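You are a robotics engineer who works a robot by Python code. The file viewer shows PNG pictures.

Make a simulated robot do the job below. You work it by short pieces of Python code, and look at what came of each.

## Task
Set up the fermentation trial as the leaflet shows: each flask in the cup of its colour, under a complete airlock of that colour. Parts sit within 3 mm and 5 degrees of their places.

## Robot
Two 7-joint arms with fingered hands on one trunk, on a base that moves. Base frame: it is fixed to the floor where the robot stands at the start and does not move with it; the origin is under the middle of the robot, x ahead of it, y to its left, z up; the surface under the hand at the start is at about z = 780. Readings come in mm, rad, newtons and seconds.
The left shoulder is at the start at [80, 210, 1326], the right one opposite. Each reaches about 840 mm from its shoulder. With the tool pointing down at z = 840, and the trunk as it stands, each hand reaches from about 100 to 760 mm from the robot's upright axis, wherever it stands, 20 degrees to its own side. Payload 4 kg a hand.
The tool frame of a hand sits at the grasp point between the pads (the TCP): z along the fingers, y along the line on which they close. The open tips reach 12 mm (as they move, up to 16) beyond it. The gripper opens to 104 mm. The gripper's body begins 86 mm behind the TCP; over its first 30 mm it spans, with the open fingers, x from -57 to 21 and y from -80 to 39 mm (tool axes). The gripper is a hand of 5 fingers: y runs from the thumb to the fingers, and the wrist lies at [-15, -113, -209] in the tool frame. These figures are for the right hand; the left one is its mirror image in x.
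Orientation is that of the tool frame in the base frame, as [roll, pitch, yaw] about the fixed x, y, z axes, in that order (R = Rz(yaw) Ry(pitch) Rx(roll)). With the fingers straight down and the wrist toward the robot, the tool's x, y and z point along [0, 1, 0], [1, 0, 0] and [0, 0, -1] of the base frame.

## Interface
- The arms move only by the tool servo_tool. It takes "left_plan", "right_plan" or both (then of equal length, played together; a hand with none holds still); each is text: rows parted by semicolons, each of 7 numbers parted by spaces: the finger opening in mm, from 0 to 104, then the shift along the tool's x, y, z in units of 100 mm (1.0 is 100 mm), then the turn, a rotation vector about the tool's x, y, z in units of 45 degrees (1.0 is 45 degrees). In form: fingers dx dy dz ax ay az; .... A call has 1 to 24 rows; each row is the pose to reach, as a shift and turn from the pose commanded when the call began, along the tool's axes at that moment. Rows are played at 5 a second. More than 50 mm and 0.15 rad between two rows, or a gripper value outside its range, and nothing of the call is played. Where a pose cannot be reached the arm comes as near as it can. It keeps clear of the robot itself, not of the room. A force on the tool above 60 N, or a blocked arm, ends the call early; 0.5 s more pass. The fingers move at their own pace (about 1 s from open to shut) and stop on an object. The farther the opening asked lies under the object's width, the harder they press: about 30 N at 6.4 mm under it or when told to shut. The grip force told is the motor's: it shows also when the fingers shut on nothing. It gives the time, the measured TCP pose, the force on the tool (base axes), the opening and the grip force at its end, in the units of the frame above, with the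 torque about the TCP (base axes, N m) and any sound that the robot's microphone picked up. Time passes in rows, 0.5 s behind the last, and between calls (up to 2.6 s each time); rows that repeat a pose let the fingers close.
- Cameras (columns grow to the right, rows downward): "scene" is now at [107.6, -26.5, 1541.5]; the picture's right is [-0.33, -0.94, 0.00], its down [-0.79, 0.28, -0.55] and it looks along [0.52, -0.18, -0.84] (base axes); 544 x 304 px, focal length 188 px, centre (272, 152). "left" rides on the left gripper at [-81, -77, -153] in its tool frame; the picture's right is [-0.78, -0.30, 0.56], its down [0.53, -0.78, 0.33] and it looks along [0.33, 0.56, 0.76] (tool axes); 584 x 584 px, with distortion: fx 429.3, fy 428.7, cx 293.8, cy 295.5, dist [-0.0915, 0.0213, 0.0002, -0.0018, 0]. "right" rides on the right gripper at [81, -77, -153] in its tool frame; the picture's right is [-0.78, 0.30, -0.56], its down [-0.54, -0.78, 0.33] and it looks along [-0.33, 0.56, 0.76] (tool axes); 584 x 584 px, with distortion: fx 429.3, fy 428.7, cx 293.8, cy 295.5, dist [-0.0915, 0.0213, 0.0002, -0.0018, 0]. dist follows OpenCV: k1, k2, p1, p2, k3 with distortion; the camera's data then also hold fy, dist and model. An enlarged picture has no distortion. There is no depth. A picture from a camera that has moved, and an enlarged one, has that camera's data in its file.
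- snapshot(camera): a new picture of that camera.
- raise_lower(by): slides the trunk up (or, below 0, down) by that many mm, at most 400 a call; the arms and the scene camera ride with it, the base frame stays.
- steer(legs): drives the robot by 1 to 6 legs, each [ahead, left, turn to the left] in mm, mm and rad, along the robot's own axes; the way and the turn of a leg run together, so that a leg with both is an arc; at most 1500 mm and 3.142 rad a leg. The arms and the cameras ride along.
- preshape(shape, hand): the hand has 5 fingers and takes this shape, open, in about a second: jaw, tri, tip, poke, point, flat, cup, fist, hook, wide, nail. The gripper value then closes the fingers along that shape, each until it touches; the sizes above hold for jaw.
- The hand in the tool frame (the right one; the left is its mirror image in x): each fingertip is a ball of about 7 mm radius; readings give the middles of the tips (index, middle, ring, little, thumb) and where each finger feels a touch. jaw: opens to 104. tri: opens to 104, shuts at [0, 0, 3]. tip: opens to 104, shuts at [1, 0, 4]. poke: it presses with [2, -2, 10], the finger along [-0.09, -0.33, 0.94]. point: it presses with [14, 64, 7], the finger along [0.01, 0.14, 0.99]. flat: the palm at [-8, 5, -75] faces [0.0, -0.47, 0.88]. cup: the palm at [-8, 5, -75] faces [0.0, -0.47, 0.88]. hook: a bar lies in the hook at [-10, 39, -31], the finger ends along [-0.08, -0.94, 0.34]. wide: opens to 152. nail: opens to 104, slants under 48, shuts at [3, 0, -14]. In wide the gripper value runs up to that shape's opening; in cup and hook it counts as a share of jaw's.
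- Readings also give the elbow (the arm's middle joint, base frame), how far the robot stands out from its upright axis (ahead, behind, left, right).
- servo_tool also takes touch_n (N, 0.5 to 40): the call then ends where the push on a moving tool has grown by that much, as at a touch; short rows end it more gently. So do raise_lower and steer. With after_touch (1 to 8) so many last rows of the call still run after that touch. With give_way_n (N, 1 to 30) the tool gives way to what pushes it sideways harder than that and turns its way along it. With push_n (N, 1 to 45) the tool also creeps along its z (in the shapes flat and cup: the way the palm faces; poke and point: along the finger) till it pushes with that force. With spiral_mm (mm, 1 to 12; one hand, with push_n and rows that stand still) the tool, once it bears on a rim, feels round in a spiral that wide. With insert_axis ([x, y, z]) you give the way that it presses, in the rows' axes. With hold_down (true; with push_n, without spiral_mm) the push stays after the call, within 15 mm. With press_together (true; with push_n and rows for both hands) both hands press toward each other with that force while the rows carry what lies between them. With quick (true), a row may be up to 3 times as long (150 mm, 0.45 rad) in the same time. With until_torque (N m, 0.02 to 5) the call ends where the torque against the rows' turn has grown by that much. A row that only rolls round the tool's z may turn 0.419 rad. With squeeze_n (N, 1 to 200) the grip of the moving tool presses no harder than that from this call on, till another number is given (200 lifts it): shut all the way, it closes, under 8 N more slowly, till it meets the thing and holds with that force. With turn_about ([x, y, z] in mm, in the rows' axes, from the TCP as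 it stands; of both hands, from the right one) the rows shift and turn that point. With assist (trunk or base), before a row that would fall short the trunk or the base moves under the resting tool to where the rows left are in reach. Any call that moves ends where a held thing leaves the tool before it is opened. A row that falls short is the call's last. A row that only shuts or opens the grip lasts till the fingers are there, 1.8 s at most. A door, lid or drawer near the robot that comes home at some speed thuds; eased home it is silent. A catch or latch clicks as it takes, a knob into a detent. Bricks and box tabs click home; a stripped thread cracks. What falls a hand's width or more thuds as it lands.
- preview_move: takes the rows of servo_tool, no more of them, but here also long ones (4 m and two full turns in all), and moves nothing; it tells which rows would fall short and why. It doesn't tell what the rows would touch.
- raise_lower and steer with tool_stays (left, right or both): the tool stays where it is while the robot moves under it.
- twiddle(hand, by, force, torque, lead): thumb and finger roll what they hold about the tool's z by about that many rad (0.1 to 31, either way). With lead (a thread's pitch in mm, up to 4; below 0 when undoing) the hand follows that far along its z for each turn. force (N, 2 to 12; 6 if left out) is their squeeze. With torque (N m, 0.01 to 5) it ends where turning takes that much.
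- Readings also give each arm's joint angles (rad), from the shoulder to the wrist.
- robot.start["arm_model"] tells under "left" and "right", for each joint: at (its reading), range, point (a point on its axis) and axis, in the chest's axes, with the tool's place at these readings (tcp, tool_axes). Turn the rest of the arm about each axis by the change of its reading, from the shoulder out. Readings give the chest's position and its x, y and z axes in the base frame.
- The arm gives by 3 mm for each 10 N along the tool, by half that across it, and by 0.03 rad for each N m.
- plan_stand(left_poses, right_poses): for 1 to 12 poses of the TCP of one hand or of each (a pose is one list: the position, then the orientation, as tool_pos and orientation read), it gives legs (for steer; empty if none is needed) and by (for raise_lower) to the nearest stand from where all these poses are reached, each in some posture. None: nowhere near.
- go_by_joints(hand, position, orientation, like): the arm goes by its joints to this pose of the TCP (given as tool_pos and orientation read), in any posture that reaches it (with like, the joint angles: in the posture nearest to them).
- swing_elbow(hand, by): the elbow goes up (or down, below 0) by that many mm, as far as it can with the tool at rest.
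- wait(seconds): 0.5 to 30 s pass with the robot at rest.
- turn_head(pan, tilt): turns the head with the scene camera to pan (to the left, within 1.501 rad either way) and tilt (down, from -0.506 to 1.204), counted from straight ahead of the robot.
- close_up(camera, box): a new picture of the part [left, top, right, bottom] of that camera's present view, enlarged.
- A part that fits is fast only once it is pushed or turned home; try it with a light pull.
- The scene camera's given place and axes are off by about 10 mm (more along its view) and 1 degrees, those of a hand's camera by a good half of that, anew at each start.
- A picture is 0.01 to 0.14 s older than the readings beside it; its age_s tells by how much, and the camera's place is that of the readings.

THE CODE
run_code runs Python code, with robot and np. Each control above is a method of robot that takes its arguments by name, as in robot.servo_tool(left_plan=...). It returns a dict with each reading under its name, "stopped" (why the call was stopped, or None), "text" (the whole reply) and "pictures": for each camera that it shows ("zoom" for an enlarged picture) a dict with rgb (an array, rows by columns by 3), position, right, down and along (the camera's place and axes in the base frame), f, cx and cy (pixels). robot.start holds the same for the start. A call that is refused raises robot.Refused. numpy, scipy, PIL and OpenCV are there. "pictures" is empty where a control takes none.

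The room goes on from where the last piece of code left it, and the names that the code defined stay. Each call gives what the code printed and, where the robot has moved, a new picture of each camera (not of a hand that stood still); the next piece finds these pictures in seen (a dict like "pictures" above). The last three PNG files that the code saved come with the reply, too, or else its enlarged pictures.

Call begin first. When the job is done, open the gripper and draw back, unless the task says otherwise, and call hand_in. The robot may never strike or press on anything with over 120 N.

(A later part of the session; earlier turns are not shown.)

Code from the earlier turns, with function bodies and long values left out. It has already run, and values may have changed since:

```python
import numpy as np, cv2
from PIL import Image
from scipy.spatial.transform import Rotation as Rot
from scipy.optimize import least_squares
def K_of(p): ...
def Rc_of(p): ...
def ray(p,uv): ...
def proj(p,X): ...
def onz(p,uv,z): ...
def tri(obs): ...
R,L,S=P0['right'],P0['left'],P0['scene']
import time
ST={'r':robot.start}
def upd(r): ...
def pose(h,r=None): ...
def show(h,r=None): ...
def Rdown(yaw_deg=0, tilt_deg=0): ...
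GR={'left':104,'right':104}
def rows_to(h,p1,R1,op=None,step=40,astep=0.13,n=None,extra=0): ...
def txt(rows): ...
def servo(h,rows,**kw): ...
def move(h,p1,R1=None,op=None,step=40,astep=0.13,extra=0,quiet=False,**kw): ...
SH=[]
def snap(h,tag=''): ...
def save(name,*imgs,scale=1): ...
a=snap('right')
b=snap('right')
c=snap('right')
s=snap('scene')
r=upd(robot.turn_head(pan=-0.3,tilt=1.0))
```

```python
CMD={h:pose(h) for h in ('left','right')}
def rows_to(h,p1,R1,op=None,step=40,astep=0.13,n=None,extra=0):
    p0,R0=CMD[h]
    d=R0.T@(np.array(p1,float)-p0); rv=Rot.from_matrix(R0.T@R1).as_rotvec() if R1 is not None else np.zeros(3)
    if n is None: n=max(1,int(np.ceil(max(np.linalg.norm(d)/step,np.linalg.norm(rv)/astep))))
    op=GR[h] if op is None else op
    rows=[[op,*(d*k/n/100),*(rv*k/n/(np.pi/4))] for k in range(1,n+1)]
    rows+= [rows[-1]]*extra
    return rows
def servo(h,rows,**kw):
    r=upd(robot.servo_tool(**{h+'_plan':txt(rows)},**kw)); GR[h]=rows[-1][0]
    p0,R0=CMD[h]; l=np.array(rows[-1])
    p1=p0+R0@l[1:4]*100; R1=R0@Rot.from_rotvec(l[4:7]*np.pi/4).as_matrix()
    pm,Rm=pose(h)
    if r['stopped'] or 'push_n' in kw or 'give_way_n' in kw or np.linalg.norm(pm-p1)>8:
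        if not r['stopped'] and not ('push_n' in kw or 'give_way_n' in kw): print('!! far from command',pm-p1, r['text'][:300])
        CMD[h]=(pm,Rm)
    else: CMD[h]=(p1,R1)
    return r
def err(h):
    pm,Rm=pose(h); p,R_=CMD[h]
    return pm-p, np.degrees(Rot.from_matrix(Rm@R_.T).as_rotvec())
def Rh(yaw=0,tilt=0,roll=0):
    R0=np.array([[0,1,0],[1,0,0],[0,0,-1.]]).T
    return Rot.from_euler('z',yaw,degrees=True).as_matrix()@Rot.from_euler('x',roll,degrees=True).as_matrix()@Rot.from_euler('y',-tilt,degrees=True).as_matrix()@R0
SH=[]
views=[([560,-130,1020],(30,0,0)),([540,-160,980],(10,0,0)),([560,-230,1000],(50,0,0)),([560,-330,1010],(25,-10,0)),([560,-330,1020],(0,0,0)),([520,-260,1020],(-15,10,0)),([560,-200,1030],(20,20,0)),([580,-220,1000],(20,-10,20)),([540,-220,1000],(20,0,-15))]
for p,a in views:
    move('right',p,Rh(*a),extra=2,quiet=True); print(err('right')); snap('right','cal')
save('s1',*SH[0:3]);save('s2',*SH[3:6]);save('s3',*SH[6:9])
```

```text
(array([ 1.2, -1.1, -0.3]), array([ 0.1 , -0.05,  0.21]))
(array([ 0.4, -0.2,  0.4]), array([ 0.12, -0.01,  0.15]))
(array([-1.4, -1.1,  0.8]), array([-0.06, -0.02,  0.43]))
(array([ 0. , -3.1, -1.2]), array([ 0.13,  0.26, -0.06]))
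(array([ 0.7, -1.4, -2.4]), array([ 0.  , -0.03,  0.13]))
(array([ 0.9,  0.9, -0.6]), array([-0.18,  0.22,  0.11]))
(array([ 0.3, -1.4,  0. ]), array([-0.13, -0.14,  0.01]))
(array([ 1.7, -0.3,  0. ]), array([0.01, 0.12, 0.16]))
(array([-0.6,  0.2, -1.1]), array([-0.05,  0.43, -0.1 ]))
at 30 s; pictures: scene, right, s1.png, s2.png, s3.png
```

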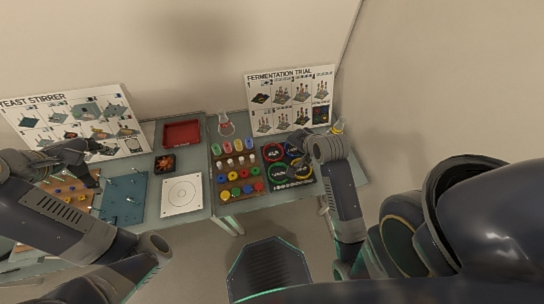

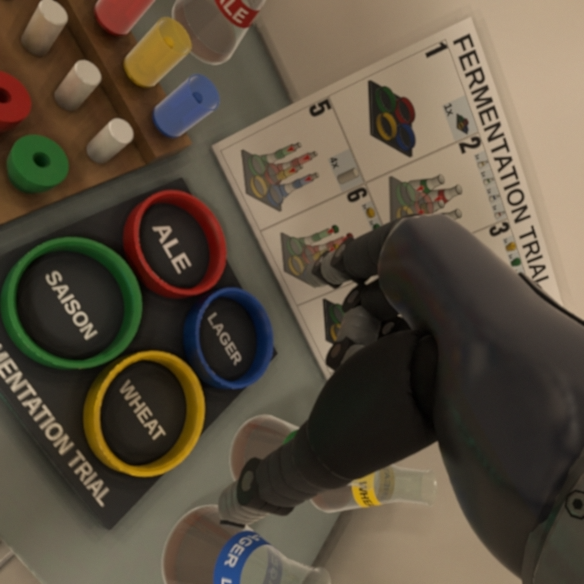

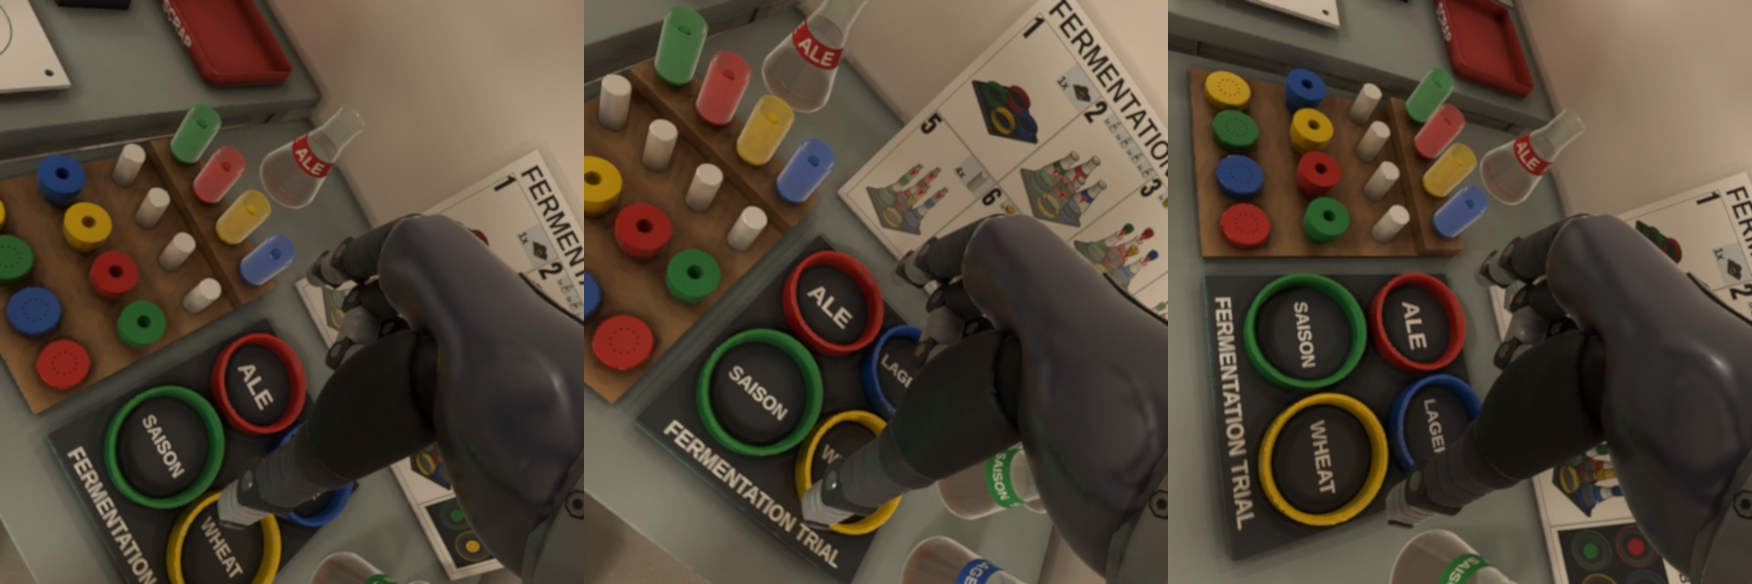

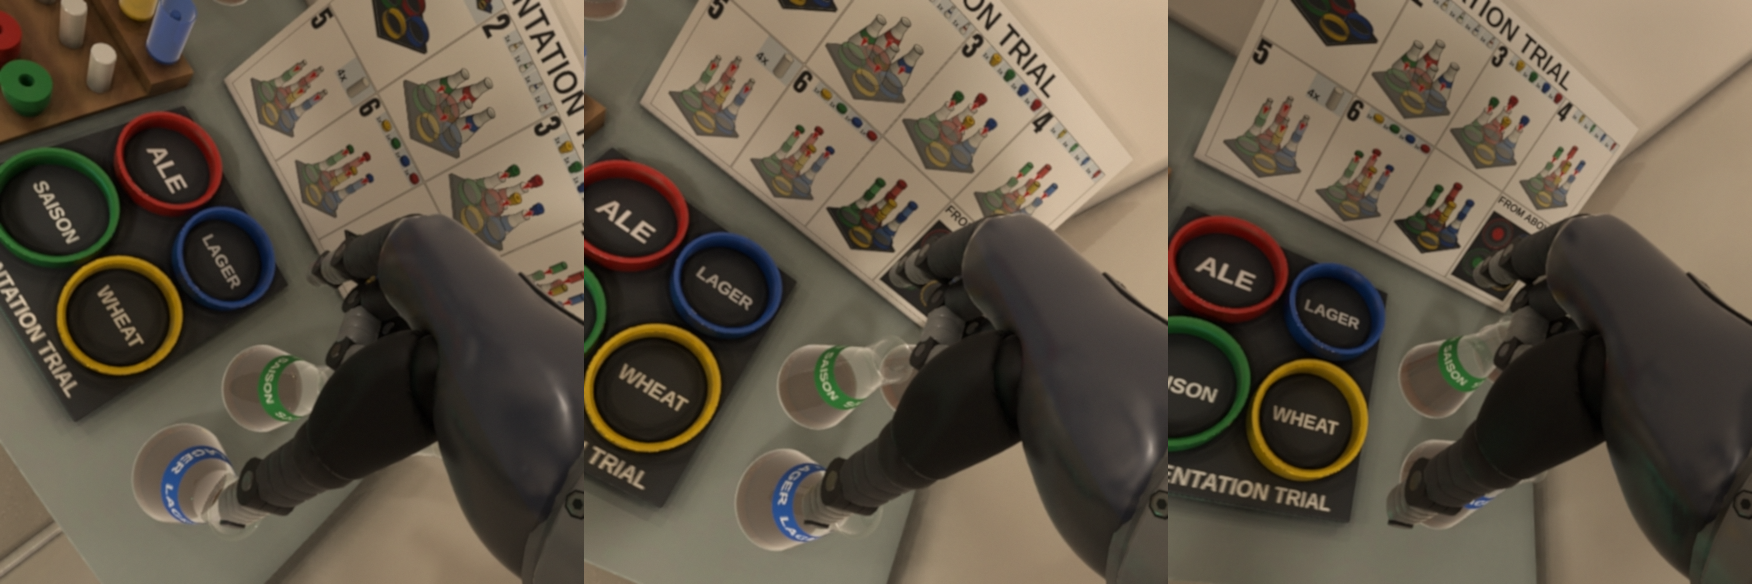

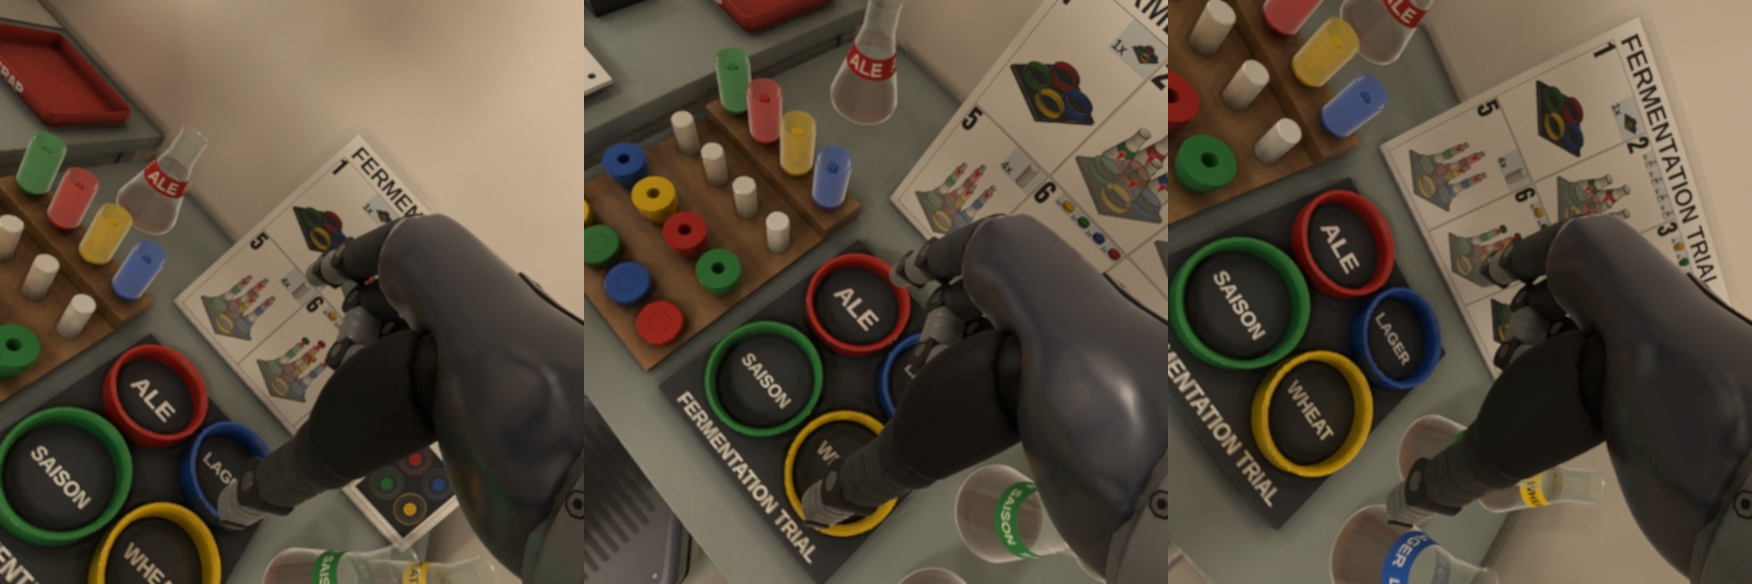

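```python
from scipy.sparse import lil_matrix
def handmask(h):
    m=np.full((584,584),255,np.uint8)
    poly=np.array([(300,250),(390,205),(440,205),(584,300),(584,584),(510,584),(420,470),(260,540),(205,540),(215,470),(300,400),(320,340)])
    if h=='left': poly=np.c_[584-poly[:,0],poly[:,1]-15]
    cv2.fillPoly(m,[poly.astype(np.int32)],0); 
    return cv2.erode(m,np.ones((15,15),np.uint8))
sift=cv2.SIFT_create(contrastThreshold=0.02)
def feats(p):
    if 'kp' in p: return
    g=cv2.cvtColor(p['rgb'],cv2.COLOR_RGB2GRAY); g=cv2.resize(g,None,fx=2,fy=2,interpolation=cv2.INTER_CUBIC)
    m=cv2.resize(handmask(p['h']),None,fx=2,fy=2,interpolation=cv2.INTER_NEAREST)
    k,d=sift.detectAndCompute(g,m)
    p['kp']=(np.array([q.pt for q in k])-0.25+0.5)/2-0.5; p['ds']=d; p['sz']=np.array([q.size for q in k])/2
    p['rays']=ray(p,p['kp'])
def build_tracks(V,tol=9):
    for p in V: feats(p)
    par={}
    def find(a):
        while par.setdefault(a,a)!=a: a=par[a]
        return a
    bf=cv2.BFMatcher()
    for i in range(len(V)):
        for j in range(i+1,len(V)):
            a,b=V[i],V[j]
            for m,n in bf.knnMatch(a['ds'],b['ds'],k=2):
                if m.distance<0.7*n.distance and a['sz'][m.queryIdx]<12:
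                    va,vb=a['rays'][m.queryIdx],b['rays'][m.trainIdx]; c=np.cross(va,vb)
                    if np.linalg.norm(c)<0.03: continue
                    if abs((b['position']-a['position'])@c)/np.linalg.norm(c)<tol:
                        par[find((i,m.queryIdx))]=find((j,m.trainIdx))
    T={}
    for k in list(par): T.setdefault(find(k),[]).append(k)
    out=[]
    for t in T.values():
        if len(t)>=3 and len(set(i for i,_ in t))==len(t):
            X,e=tri([(V[i],V[i]['kp'][k]) for i,k in t])
            if max(e)<tol and 760<X[2]<1150: out.append((t,X))
    return out
V=[p for p in SH if p['tag']=='cal']
T=build_tracks(V); print(len(T),[sum(1 for t,_ in T for i,_k in t if i==v) for v in range(len(V))])
def ba(V,T,hands=('right',),sp=0.7,sr=0.002,c0=None,verbose=True):
    nV=len(V); nH=len(hands)
    oi=np.array([i for t,_ in T for i,k in t]); oj=np.array([j for j,(t,_) in enumerate(T) for _2 in t])
    on=np.array([ (lambda v:v[:2]/v[2])(Rc_of(V[i]).T@V[i]['rays'][k]) for t,_ in T for i,k in t])
    Rs=np.array([Rc_of(p) for p in V]); Ps=np.array([p['position'] for p in V]); TP=np.array([p['tp'] for p in V]); hi=np.array([hands.index(p['h']) for p in V])
    def cams(x):
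        c=x[:6*nH].reshape(nH,6)[hi]; d=x[6*nH:6*nH+6*nV].reshape(nV,6)
        Rc=Rs@Rot.from_rotvec(c[:,3:]/400).as_matrix(); Pc=Ps+np.einsum('nij,nj->ni',Rs,c[:,:3])
        D=Rot.from_rotvec(d[:,3:]/400).as_matrix()
        return D@Rc, TP+np.einsum('nij,nj->ni',D,Pc-TP)+d[:,:3], d
    def f(x):
        Rc,Pc,d=cams(x); X=x[6*nH+6*nV:].reshape(-1,3)
        q=np.einsum('nji,nj->ni',Rc[oi],X[oj]-Pc[oi]); e=(q[:,:2]/q[:,2:]-on)*429/0.4
        nrm=np.linalg.norm(e,axis=1,keepdims=True); w=np.sqrt(np.log1p((nrm/1.5)**2))*1.5/np.maximum(nrm,1e-9)
        return np.r_[(e*w).ravel(),(d/np.array([sp]*3+[sr*400]*3)).ravel(),x[:6*nH]/6]
    x0=np.r_[np.zeros(6*nH+6*nV),np.array([X for _,X in T]).ravel()]
    if c0 is not None: x0[:6*nH]=c0
    # Gauss-Newton / LM with sparse numeric jacobian
    m=len(f(x0)); Sp=lil_matrix((m,len(x0)),dtype=int)
    for n,(i,j) in enumerate(zip(oi,oj)):
        for rr in (2*n,2*n+1):
            Sp[rr,6*hi[i]:6*hi[i]+6]=1; Sp[rr,6*nH+6*i:6*nH+6*i+6]=1; Sp[rr,6*nH+6*nV+3*j:6*nH+6*nV+3*j+3]=1
    for k in range(6*nV): Sp[2*len(oi)+k,6*nH+k]=1
    for k in range(6*nH): Sp[2*len(oi)+6*nV+k,k]=1
    from scipy.optimize._numdiff import approx_derivative, group_columns
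    import scipy.sparse as ss, scipy.sparse.linalg as sl
    Sp=Sp.tocsr(); g=group_columns(Sp); x=x0; lam=1e-3; c=np.sum(f(x)**2)
    for it in range(60):
        J=approx_derivative(f,x,method='2-point',abs_step=1e-4,sparsity=(Sp,g)); r_=f(x); H=(J.T@J).tocsc()
        while lam<1e6:
            dx=sl.spsolve(H+lam*ss.identity(len(x),format='csc'),-J.T@r_); c1=np.sum(f(x+dx)**2)
            if c1<c: lam/=5; break
            lam*=8
        else: break
        x=x+dx; done=c-c1<1e-3; c=c1
        if done: break
    Rc,Pc,d=cams(x); X=x[6*nH+6*nV:].reshape(-1,3)
    q=np.einsum('nji,nj->ni',Rc[oi],X[oj]-Pc[oi]); e=np.linalg.norm(q[:,:2]/q[:,2:]-on,axis=1)*429
    cov=sl.spsolve(H,np.eye(len(x))[:,:6*nH])[:6*nH]
    if verbose: print('it',it,'median px',np.median(e),'cal',x[:6*nH],'sd',np.sqrt(np.diag(cov))); print(d)
    return x[:6*nH],Rc,Pc,X
t0=time.time(); cal,Rc_,Pc_,X_=ba(V,T); print(time.time()-t0)
```

```text
718 [241, 412, 287, 439, 360, 389, 231, 311, 415]
it 43 median px 0.12835643457830695 cal [ 3.77 -1.51 -8.22 -4.68 -0.12 -0.45] sd [0.91 0.92 1.13 0.81 0.86 0.9 ]
[[ 0.95 -0.09  0.16 -0.12  0.26 -0.28]
 [ 0.01 -0.44  0.59  0.27 -0.38  0.43]
 [-0.62  0.71 -0.55 -0.01 -0.07  0.17]
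 [ 0.73 -0.93 -0.01  0.17 -0.05 -0.21]
 [-0.26  0.15  0.32  0.12 -0.06 -0.12]
 [ 0.46  0.64 -0.81  0.21  0.16  0.33]
 [-0.26  0.14  0.35  0.06 -0.41 -0.13]
 [-1.09 -0.75 -0.06 -0.59  0.59  0.06]
 [ 0.16  0.64  0.07 -0.23 -0.04 -0.  ]]
4.880890846252441
at 30 s; pictures: none, as the robot has not moved
```

```python
views=[([560,-250,1000],(80,0,0)),([600,-340,1000],(75,15,0)),([560,-100,1020],(-30,0,0)),([520,-60,1000],(-10,25,10)),([600,-440,1030],(45,0,0))]
for p,a in views:
    pv=robot.preview_move(right_plan=txt(rows_to('right',p,Rh(*a),n=1)))['text']
    if 'every row' not in pv: print(p,a,pv); continue
    move('right',p,Rh(*a),extra=2,quiet=True); print(err('right')); snap('right','cal')
move('right',[520,-440,1080],Rh(0),quiet=True)
save('s1',*SH[9:12]);save('s2',*SH[12:])
n0=len(SH)
upd(robot.preshape(shape='tip',hand='left'))
views=[([560,60,1030],(-30,0,0)),([560,0,1020],(-60,0,0)),([560,-80,1020],(-35,0,0)),([540,-100,1010],(-10,10,0)),([580,-40,1020],(-70,15,0)),([560,40,1000],(-45,0,-20)),([540,0,1000],(-30,20,15)),([600,30,1020],(-90,0,0))]
for p,a in views:
    pv=robot.preview_move(left_plan=txt(rows_to('left',p,Rh(*a),n=1)))['text']
    if 'every row' not in pv: print(p,a,pv); continue
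    move('left',p,Rh(*a),extra=2,quiet=True); print(err('left')); snap('left','cal')
save('s3',*SH[n0:][::3])
```

```text
(array([ 1. ,  0. , -1.1]), array([0.12, 0.15, 0.34]))
(array([-0.8, -1.7,  0.7]), array([0.12, 0.27, 0.3 ]))
(array([-0.8, -0.5,  0.9]), array([-0.12,  0.03, -0.01]))
(array([ 0.1, -2.9, -0.4]), array([-0.25,  0.09,  0.22]))
(array([-1.5, -0.7,  0.4]), array([ 0.02,  0.06, -0.01]))
(array([2.4, 2.1, 1.4]), array([0.12, 0.1 , 0.28]))
(array([ 0.6, -0.7,  2.2]), array([-0.03,  0.12,  0.02]))
(array([0.3, 1.1, 2.1]), array([-0.09,  0.17,  0.18]))
(array([1. , 0.2, 2.1]), array([0.27, 0.24, 0.44]))
(array([ 0.8, -0.2,  0.4]), array([-0.12,  0.02,  0.17]))
(array([ 2.1, -0.2,  0.7]), array([-0.26, -0.02, -0.07]))
(array([-0.6,  0.6,  0.6]), array([ 0.09, -0.09,  0.15]))
(array([-0.3,  0.4,  0.5]), array([0.21, 0.06, 0.11]))
at 68 s; pictures: scene, right, left, s1.png, s2.png, s3.png
```

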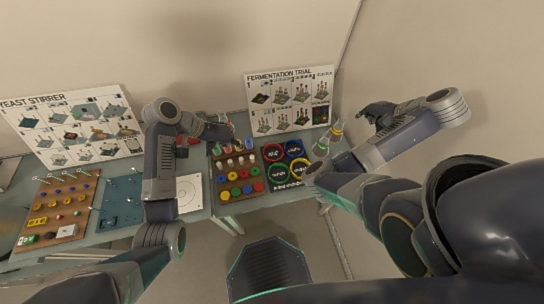

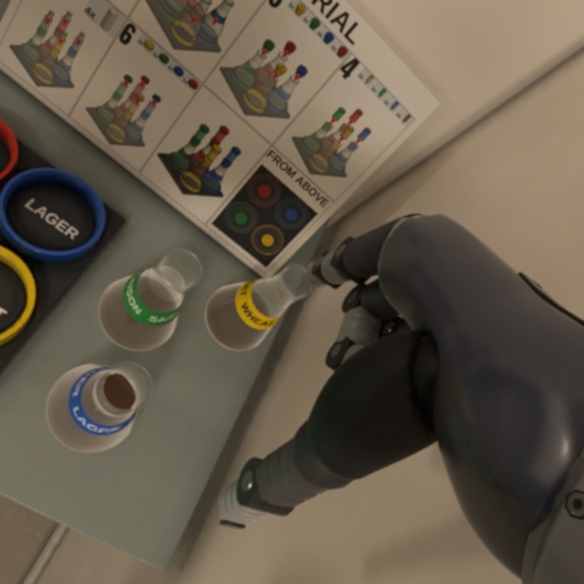

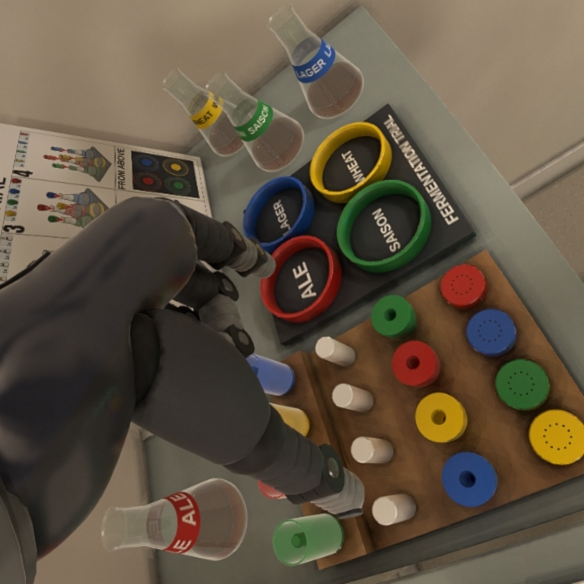

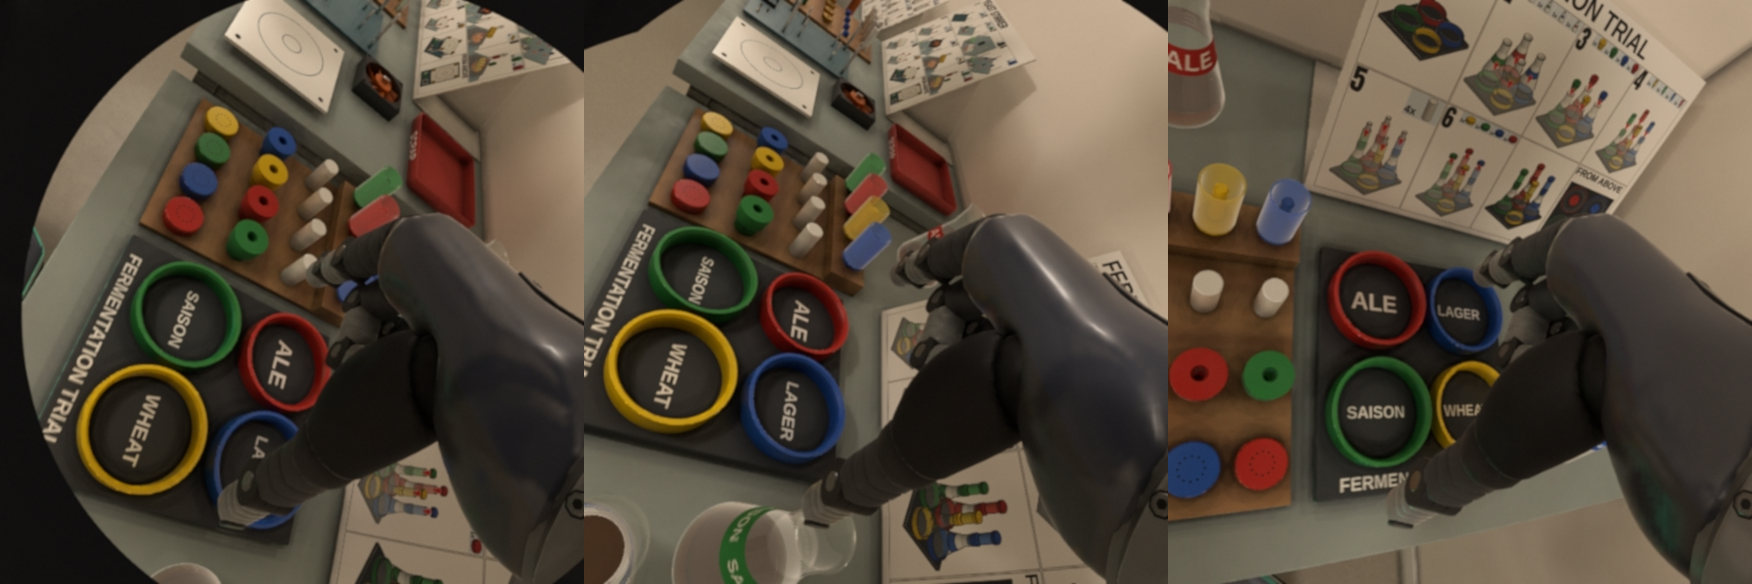

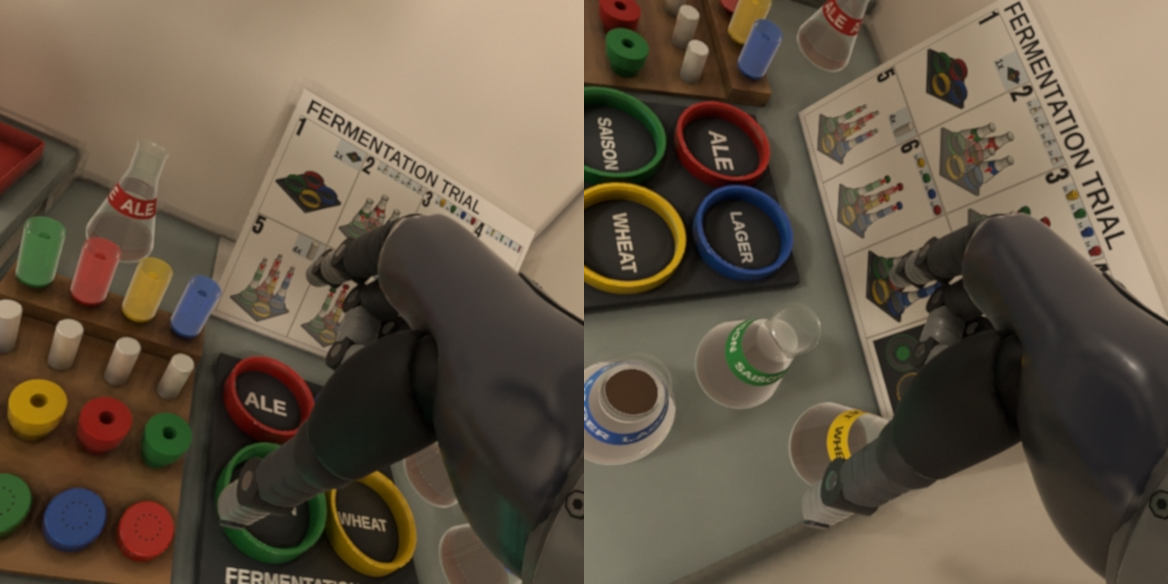

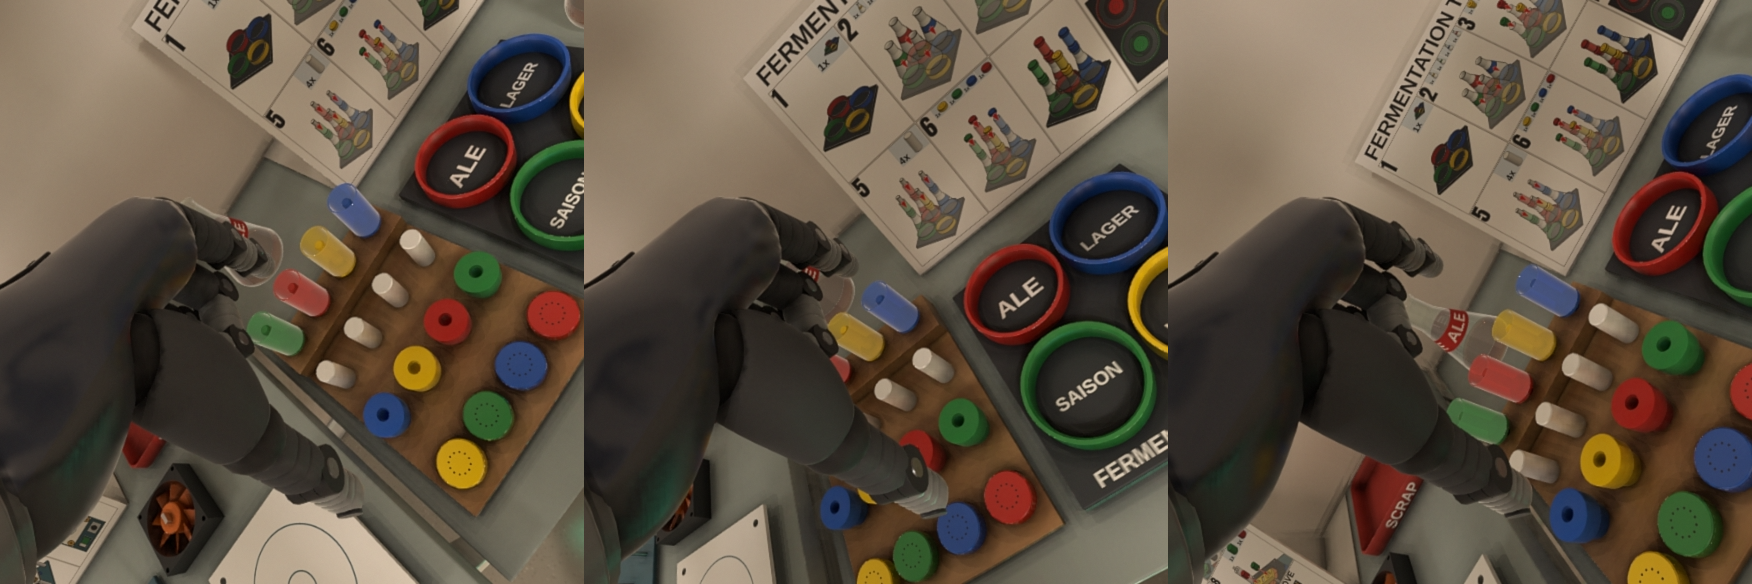

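```python
print(ST['r']['text'])
V=[p for p in SH if p['tag']=='cal']
T=build_tracks(V,tol=14); print(len(T),[sum(1 for t,_ in T for i,_k in t if i==v) for v in range(len(V))])
t0=time.time(); cal,Rc_,Pc_,X_=ba(V,T,hands=('right','left'),sp=0.6,sr=0.001,c0=np.r_[cal[:6],np.zeros(6)]); print(time.time()-t0)
```

```text
t: 67.6
left_tool_pos: [599.7, 30.4, 1020.5]
left_orientation: [-3.138, 0.001, 0.002]
left_contact_force: [0.1, 0.0, 0.1]
left_mean force: [0.2, 0.05, 0.07]
left_wrist_torque: [-0.01, 0.0, 0.01]
left_opening: 97.8
left_gripper_force: 0.1
left_shape: tip
left_fingertips: [[0.7, 58.5, 1.6], [9.1, -4.3, -45.8], [25.3, -6.1, -56.0], [36.3, -9.3, -61.4], [-0.8, -59.5, 2.2]]
left_joint angles: [-0.058, 0.55, -0.15, 1.412, 0.721, -1.752, -1.164]
left_elbow: [346.7, 206.6, 1101.2]
right_tool_pos: [520.8, -442.8, 1079.5]
right_orientation: [-3.14, 0.003, 1.575]
right_contact_force: [-0.2, 0.3, 0.0]
right_mean force: [0.23, -0.06, 0.33]
right_wrist_torque: [-0.01, 0.02, 0.01]
right_opening: 104.1
right_gripper_force: 0.1
right_shape: tip
right_fingertips: [[0.2, 57.9, 2.7], [-9.2, -4.7, -47.1], [-24.9, -7.2, -54.7], [-37.4, -7.6, -62.7], [-0.2, -60.8, 2.0]]
right_joint angles: [0.106, 0.632, 1.035, 1.874, 0.047, -1.925, -1.112]
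right_elbow: [379.1, -211.7, 1117.1]
left joints allow a turn about the tool's z of: [2.269, -4.363]
trunk travel left (down, up): [-741.0, 99.0]
robot x, y, heading: [130.3, -0.4, -0.002]
stands out: [534.0, 270.0, 277.0, 504.0]
chest position: [131.8, -1.4, 1365.7]
chest axes: [[1.0, -0.001, -0.0021], [0.001, 1.0, 0.0007], [0.0021, -0.0007, 1.0]]
head pan, tilt: [-0.302, 1.002]
1227 [181, 334, 221, 357, 381, 378, 166, 279, 319, 136, 149, 304, 192, 314, 189, 625, 477, 401, 357, 521, 409, 295]
it 59 median px 0.1779489008126469 cal [ 4.23 -1.49 -7.7  -4.95 -0.42 -0.4   0.71  5.15 -5.98 -2.43 -0.25  5.85] sd [0.46 0.4  0.62 0.27 0.24 0.32 0.5  0.48 0.66 0.3  0.27 0.33]
[[ 1.09 -0.48  0.02  0.03  0.12 -0.37]
 [ 0.31 -0.65  0.75  0.24 -0.28  0.25]
 [-0.49  0.55 -0.44  0.3   0.1   0.16]
 [ 0.83 -0.68 -0.08  0.3  -0.02 -0.2 ]
 [-0.05  0.43  0.19  0.01 -0.08 -0.18]
 [ 0.97  0.77 -0.77 -0.07  0.33  0.07]
 [ 0.02  0.05  0.33  0.05 -0.42 -0.3 ]
 [-1.08 -0.85 -0.1  -0.36  0.5  -0.03]
 [ 0.49  0.54  0.28 -0.18  0.25 -0.09]
 [-0.73 -0.21 -0.67 -0.09  0.14  0.25]
 [-0.22  0.13  0.22 -0.15 -0.53  0.65]
 [-0.45  1.45  0.25  0.05  0.01 -0.54]
 [ 0.23 -0.56 -0.84 -0.09  0.04 -0.17]
 [ 0.33 -0.53  1.01  0.16 -0.11  0.34]
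 [-0.34 -0.2  -0.35  0.32  0.12 -0.25]
 [ 0.2  -0.22 -0.23 -0.   -0.21  0.09]
 [-0.16 -0.11  0.14 -0.53  0.1   0.58]
 [-0.75  1.1  -0.77 -0.05  0.13 -0.07]
 [ 1.42 -0.23  0.91  0.07 -0.69 -0.29]
 [ 0.4  -0.21 -0.13  0.56  0.35  0.06]
 [-0.47 -0.5   0.77 -0.18 -0.38  0.04]
 [-1.43  0.55 -0.4  -0.05  0.6  -0.29]]
31.294246435165405
at 68 s; pictures: none, as the robot has not moved
```

```python
CAL={'right':cal[:6].copy(),'left':cal[6:].copy()}
def setcam(p,Rc,Pc):
    q=dict(p); q['right'],q['down'],q['along']=Rc[:,0],Rc[:,1],Rc[:,2]; q['position']=np.array(Pc); q.pop('rays',None); return q
def fixcam(p):
    c=CAL[p['h']]; Rs=Rc_of(p)
    return setcam(p,Rs@Rot.from_rotvec(c[3:]/400).as_matrix(),p['position']+Rs@c[:3])
W=[setcam(p,Rc_[i],Pc_[i]) for i,p in enumerate(V)]
# feature map
MX=[];MD=[]
for (t,_),X in zip(T,X_):
    e=[np.linalg.norm(proj(W[i],X)-V[i]['kp'][k]) for i,k in t]
    dirs=np.array([(X-W[i]['position'])/np.linalg.norm(X-W[i]['position']) for i,k in t])
    if max(e)<0.8 and np.min(dirs@dirs.T)<np.cos(0.15):
        for i,k in t: MX.append(X); MD.append(V[i]['ds'][k])
MX=np.array(MX);MD=np.array(MD,np.float32); print(MX.shape)
txtp=MX[(MX[:,0]<720)&(MX[:,1]<-100)&(MX[:,1]>-330)]
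print(np.histogram(txtp[:,2],bins=np.arange(778,812,1)))
from scipy.ndimage import map_coordinates, gaussian_filter
def circ(c,r,n=72,a0=0,a1=360):
    a=np.radians(np.linspace(a0,a1,n,endpoint=(a1-a0<360))); return np.array(c,float)+r*np.c_[np.cos(a),np.sin(a),0*a]
def sample(p,uv):
    if 'f32' not in p: p['f32']=gaussian_filter(p['rgb'].astype(np.float32),(0.7,0.7,0))
    return np.stack([map_coordinates(p['f32'][...,k],[uv[...,1],uv[...,0]],order=1,mode='nearest') for k in range(3)],-1)
def fitcircle(views,c,r,wins=(6,4,2.5,1.5),fixz=False,fixr=False,usemask=True,side=None,verbose=True,name=''):
    x=np.r_[c,r].astype(float)
    for w in wins:
        obs=[]
        for p in views:
            pts=circ(x[:3],x[3]); 
            if ((x[:3]-p['position'])@p['along'])<50: continue
            uv=proj(p,pts); tg=np.roll(uv,-1,0)-np.roll(uv,1,0); nr=np.c_[tg[:,1],-tg[:,0]]; nr/=np.linalg.norm(nr,axis=1,keepdims=True)
            Hh,Ww=p['rgb'].shape[:2]
            ok=(uv[:,0]>8)&(uv[:,0]<Ww-8)&(uv[:,1]>8)&(uv[:,1]<Hh-8)
            d=(x[:3]-p['position']); d/=np.linalg.norm(d)
            if d@p['along']<0.7: continue
            if usemask and 'dist' in p:
                m=handmask(p['h']); ok&=m[np.clip(uv[:,1].astype(int),0,583),np.clip(uv[:,0].astype(int),0,583)]>0
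            if side is not None:
                ok&=((pts-x[:3])@d*side>0)
            if ok.sum()<5: continue
            sc=p['f']/429
            s=np.linspace(-w-0.5,w+0.5,int(8*w)+5)*sc
            I=sample(p,uv[:,None,:]+nr[:,None,:]*s[None,:,None]); G=np.linalg.norm(np.gradient(I,axis=1),axis=2)/(s[1]-s[0])*sc
            k=np.argmax(G,1); g=G[np.arange(len(k)),k]; ok&=(k>0)&(k<len(s)-1)&(g>3)
            obs.append((p,np.where(ok)[0],uv+nr*s[k][:,None],nr,np.minimum(g/15,1),sc))
        free=[0,1]+([] if fixz else [2])+([] if fixr else [3])
        def f(y):
            z=x.copy(); z[free]=y; pts=circ(z[:3],z[3])
            return np.concatenate([(np.sum((proj(p,pts)-e)*nr,1)*wt/sc)[i] for p,i,e,nr,wt,sc in obs])
        sol=least_squares(f,x[free],loss='cauchy',f_scale=0.4); x[free]=sol.x
    if verbose: print(name,x,'n',len(sol.fun),'med',round(float(np.median(abs(sol.fun))),2))
    return x
def draw(p,curves,col=(0,255,255),scale=1,box=None):
    im=p['rgb'].copy()
    if scale!=1: im=cv2.resize(im,None,fx=scale,fy=scale,interpolation=cv2.INTER_CUBIC)
    for c in curves:
        c=np.atleast_2d(c)
        if np.min((c-p['position'])@p['along'])<20: continue
        for u in (proj(p,c)+0.5)*scale-0.5:
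            if np.all(np.abs(u)<5000): cv2.circle(im,(int(round(u[0]*16)),int(round(u[1]*16))),10,col,-1,cv2.LINE_AA,4)
    if box is not None: im=im[int(box[1]*scale):int(box[3]*scale),int(box[0]*scale):int(box[2]*scale)]
    return im
A,B=W[2],W[-1]
pts={'cap_y':((60,89),(558,435)),'cap_g':((67,128),(522,382)),'cap_b':((72,173),(491,331)),'cap_r':((77,223),(463,284)),
'bung_b':((139,84),(467,479)),'bung_y':((145,126),(439,417)),'bung_r':((152,170),(413,362)),'bung_g':((160,215),(391,314)),
'fl1':((206,91),(384,510)),'fl2':((213,130),(362,450)),'fl3':((220,171),(342,396)),'fl4':((228,214),(326,348)),
'cup_g':((138,330),(383,224)),'cup_y':((154,458),(350,159)),'cup_r':((250,321),(300,277)),'cup_b':((268,428),(277,212))}
G0={}
for k,(a,b) in pts.items(): G0[k],e=tri([(A,a),(B,b)]); print(k,G0[k],e)
```

```text
(5307, 3)
(array([   0,    0,    0,    0,    0,    0,    0,    0,    0,    0,    0,    0,    0,    0,    0,   13,  123, 1411,  122,    3,    0,    0,    0,
          0,    0,    0,    0,    0,    0,    0,    0,    0,    3]), array([778, 779, 780, 781, 782, 783, 784, 785, 786, 787, 788, 789, 790, 791, 792, 793, 794, 795, 796, 797, 798, 799, 800, 801, 802, 803, 804, 805,
       806, 807, 808, 809, 810, 811]))
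cap_y [529.3   88.21 799.28] [np.float64(0.6), np.float64(0.6)]
cap_g [530.55  42.36 800.29] [np.float64(0.4), np.float64(0.4)]
cap_b [529.19  -6.29 800.19] [np.float64(0.4), np.float64(0.4)]
cap_r [526.92 -56.66 800.63] [np.float64(0.3), np.float64(0.3)]
bung_b [600.82  90.65 821.7 ] [np.float64(0.2), np.float64(0.2)]
bung_y [598.9   40.39 819.7 ] [np.float64(0.3), np.float64(0.3)]
bung_r [596.81 -10.27 820.09] [np.float64(0.1), np.float64(0.1)]
bung_g [594.06 -59.26 822.37] [np.float64(0.5), np.float64(0.5)]
fl1 [669.05  87.4  833.42] [np.float64(1.2), np.float64(1.2)]
fl2 [667.67  38.18 831.  ] [np.float64(0.5), np.float64(0.5)]
fl3 [665.19 -11.65 830.31] [np.float64(0.7), np.float64(0.7)]
fl4 [661.81 -60.83 830.27] [np.float64(0.7), np.float64(0.7)]
cup_g [ 559.61 -159.52  806.72] [np.float64(0.4), np.float64(0.4)]
cup_y [ 551.57 -264.05  807.69] [np.float64(0.2), np.float64(0.2)]
cup_r [ 668.82 -165.95  807.29] [np.float64(0.5), np.float64(0.5)]
cup_b [ 661.19 -269.62  807.15] [np.float64(1.7), np.float64(1.7)]
at 68 s; pictures: none, as the robot has not moved
```

```python
G={}
for k,c in G0.items():
    r0={'cap':19.5,'bun':18,'fl1':9.5,'fl2':9.5,'fl3':9.5,'fl4':9.5,'cup':48}[k[:3]]
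    side=None if k[:3]=='cup' else None
    G[k]=fitcircle(W,c,r0,wins=(4,3,2,1.5,1.5),name=k)
    if k[:3]=='bun': G[k+'_hole']=fitcircle(W,G[k][:3],5,wins=(3,2,1.5),name=k+'_hole')
cur=[circ(g[:3],g[3],36) for g in G.values()]
save('s1',draw(W[2],cur,scale=2,box=(0,30,380,560)),draw(W[-1],cur,scale=2,box=(230,30,584,560)))
```

```text
cap_y [529.7   88.82 800.7   19.73] n 512 med 0.25
cap_g [531.39  43.06 800.74  19.68] n 745 med 0.25
cap_b [529.58  -6.99 800.65  19.71] n 999 med 0.25
cap_r [527.69 -57.02 800.59  19.62] n 1089 med 0.25
bung_b [600.57  90.35 821.93  19.46] n 669 med 0.25
bung_b_hole [600.83  90.48 822.     5.64] n 695 med 0.25
bung_y [598.68  40.28 822.09  19.51] n 766 med 0.25
bung_y_hole [598.94  40.43 822.12   5.69] n 755 med 0.25
bung_r [596.82  -9.69 821.94  19.43] n 1075 med 0.24
bung_r_hole [597.    -9.71 822.4    5.75] n 1045 med 0.25
bung_g [594.91 -59.63 822.    19.45] n 1339 med 0.2
bung_g_hole [595.15 -59.69 822.5    5.73] n 1417 med 0.25
fl1 [668.5   87.73 832.89  10.5 ] n 612 med 0.25
fl2 [666.77  37.84 832.78  10.48] n 766 med 0.25
fl3 [664.8  -12.15 832.82  10.56] n 1067 med 0.25
fl4 [662.99 -62.12 832.6   10.58] n 1289 med 0.25
cup_g [ 557.5  -159.11  812.44   45.39] n 1023 med 0.63
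cup_y [ 551.07 -263.54  814.12   45.92] n 748 med 0.58
cup_r [ 666.93 -165.52  814.19   44.91] n 1128 med 0.5
cup_b [ 662.09 -267.17  814.22   45.09] n 892 med 0.45
at 68 s; pictures: s1.png
```

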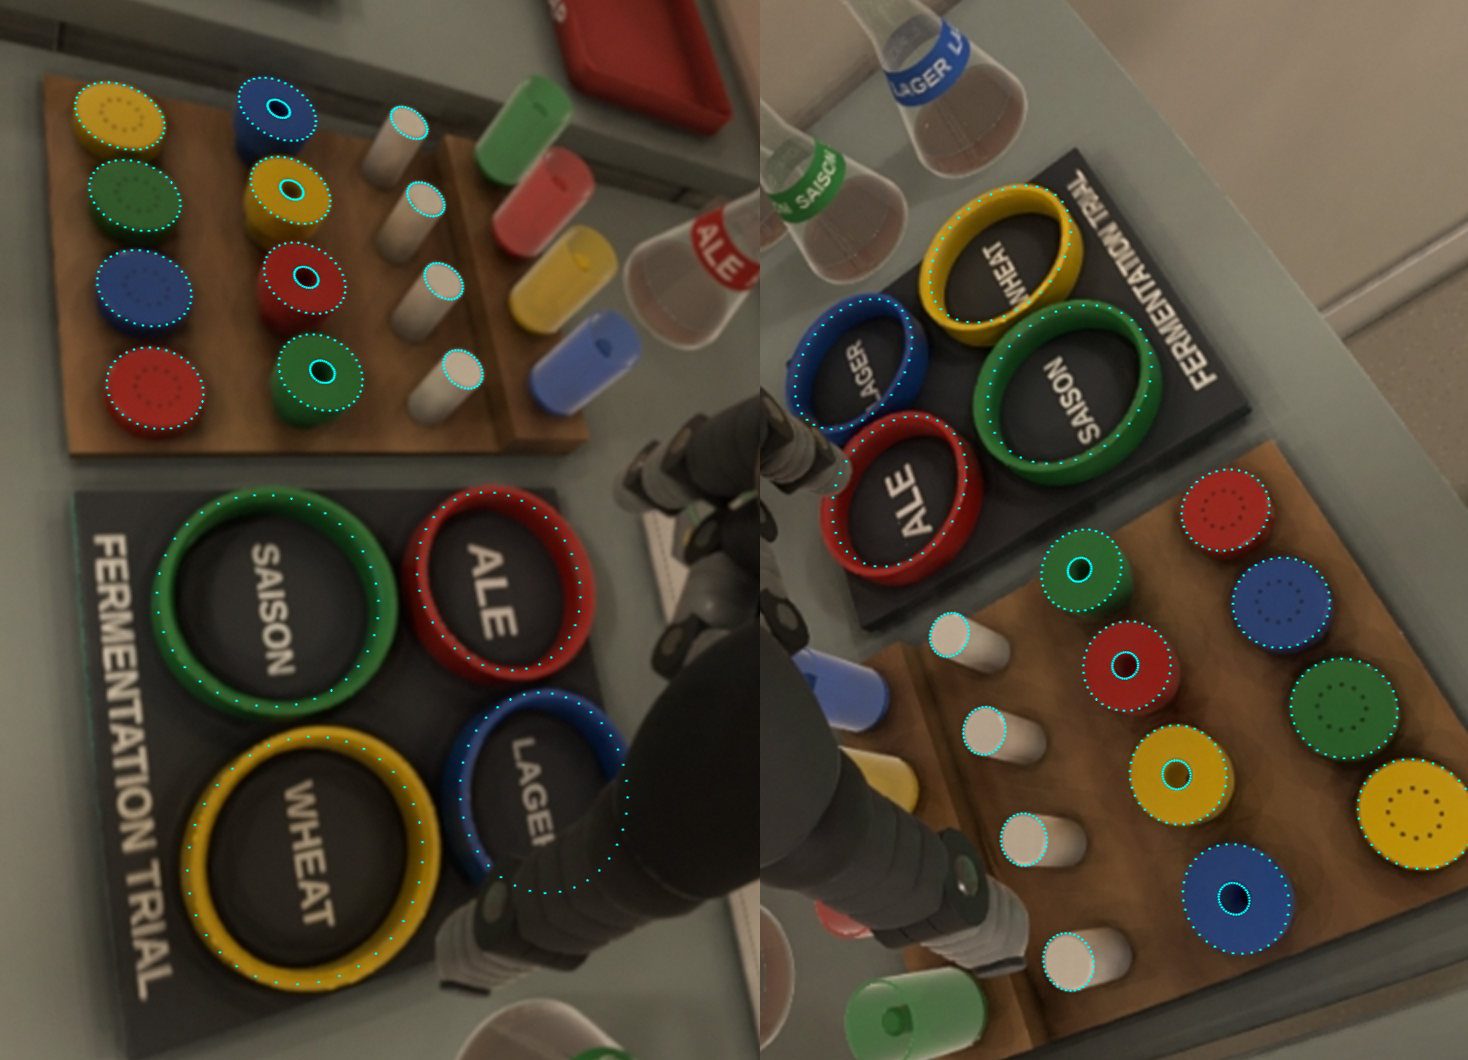

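```python
def localize(p,verbose=False,sp=0.6,sr=0.001):
    """p: raw picture of a hand camera. returns picture with refined camera and refined tool pose"""
    feats(p); q=fixcam(p); R0=Rc_of(q); P0_=q['position']; tp=p['tp']
    c=(MX-P0_)@R0; vis=np.where((c[:,2]>50)&(np.abs(c[:,0]/c[:,2])<0.8)&(np.abs(c[:,1]/c[:,2])<0.8))[0]
    ii=[];jj=[]
    if len(vis)>10:
        uvm=proj(q,MX[vis])
        from scipy.spatial import cKDTree
        kd=cKDTree(uvm)
        for i,l in enumerate(kd.query_ball_point(p['kp'],5)):
            if l:
                d=np.linalg.norm(MD[vis[l]]-p['ds'][i],axis=1); k=np.argmin(d)
                if d[k]<230: ii.append(i); jj.append(vis[l[k]])
    d=np.zeros(6); med=None
    def cam(d):
        D=Rot.from_rotvec(d[3:]/400).as_matrix(); return D@R0, tp+D@(P0_-tp)+d[:3], D
    if len(ii)>=8:
        on=p['rays'][ii]@Rc_of(p); on=on[:,:2]/on[:,2:]
        def f(d):
            Rc,Pc,_=cam(d); c=(MX[jj]-Pc)@Rc; e=(c[:,:2]/c[:,2:]-on)*429/0.35
            n=np.linalg.norm(e,axis=1,keepdims=True); w=np.sqrt(np.log1p((n/1.5)**2))*1.5/np.maximum(n,1e-9)
            return np.r_[(e*w).ravel(),d/np.array([sp]*3+[sr*400]*3)]
        d=least_squares(f,d,diff_step=None,x_scale=1).x
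        Rc,Pc,_=cam(d); c=(MX[jj]-Pc)@Rc; med=np.median(np.linalg.norm(c[:,:2]/c[:,2:]-on,axis=1))*429
    Rc,Pc,D=cam(d); q=setcam(p,Rc,Pc); q['tp']=tp+d[:3]; q['tR']=D@p['tR']; q['nm']=len(ii); q['raw']=p
    if verbose: print('loc',p['h'],len(ii),'med',med if med is None else round(med,2),'d',d,'tp',q['tp'])
    return q
def look(h,verbose=True):
    return localize(snap(h),verbose)
def zoom(q,box):
    """enlarged picture with the refined camera of q (same arm pose)"""
    r=robot.close_up(camera=q['h'],box=[int(round(b)) for b in box]); z=dict(r['pictures']['zoom']); raw=q['raw']
    Rz=Rc_of(z); Rr=Rc_of(raw); z=setcam(z,Rc_of(q)@Rr.T@Rz,q['position']+(z['position']-raw['position'])); z['h']=q['h']; z['tp']=q['tp']; z['tR']=q['tR']; return z
def zoomat(q,X,half_mm):
    uv=proj(q,X); hp=max(49,half_mm*429/((np.array(X)-q['position'])@q['along'])); hp=min(hp,290)
    c=np.clip(uv,hp,584-hp); return zoom(q,[c[0]-hp,c[1]-hp,c[0]+hp,c[1]+hp])
ql=look('left'); qr=look('right')
z1=zoomat(ql,[860,30,850],90); z2=zoomat(ql,[720,80,850],45); z3=zoomat(ql,[610,-210,805],120)
print({a:b for a,b in z1.items() if a!='rgb'})
z4=zoomat(qr,[640,-400,840],70); z5=zoomat(qr,[530,-400,840],60); z6=zoomat(qr,[680,-490,840],70)
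save('s1',z1,z2,draw(z3,cur));save('s2',z4,z5,z6)
```

```text
loc left 201 med 0.23 d [-1.31  0.41 -0.37  0.09  0.68 -0.22] tp [ 598.39   30.81 1020.13]
loc right 188 med 0.26 d [0.34 0.86 0.41 0.21 0.13 0.08] tp [ 521.14 -441.94 1079.91]
{'position': array([ 521.28,  113.14, 1176.57]), 'right': array([-0.77,  0.31, -0.56]), 'down': array([ 0.54,  0.78, -0.32]), 'along': array([ 0.34, -0.55, -0.77]), 'f': 1226.6, 'cx': 611.3, 'cy': -288.9, 'age_s': 0.046, 'h': 'left', 'tp': array([ 598.39,   30.81, 1020.13]), 'tR': array([[ 1.,  0., -0.],
       [ 0., -1.,  0.],
       [-0., -0., -1.]])}
at 76 s; pictures: s1.png, s2.png
```

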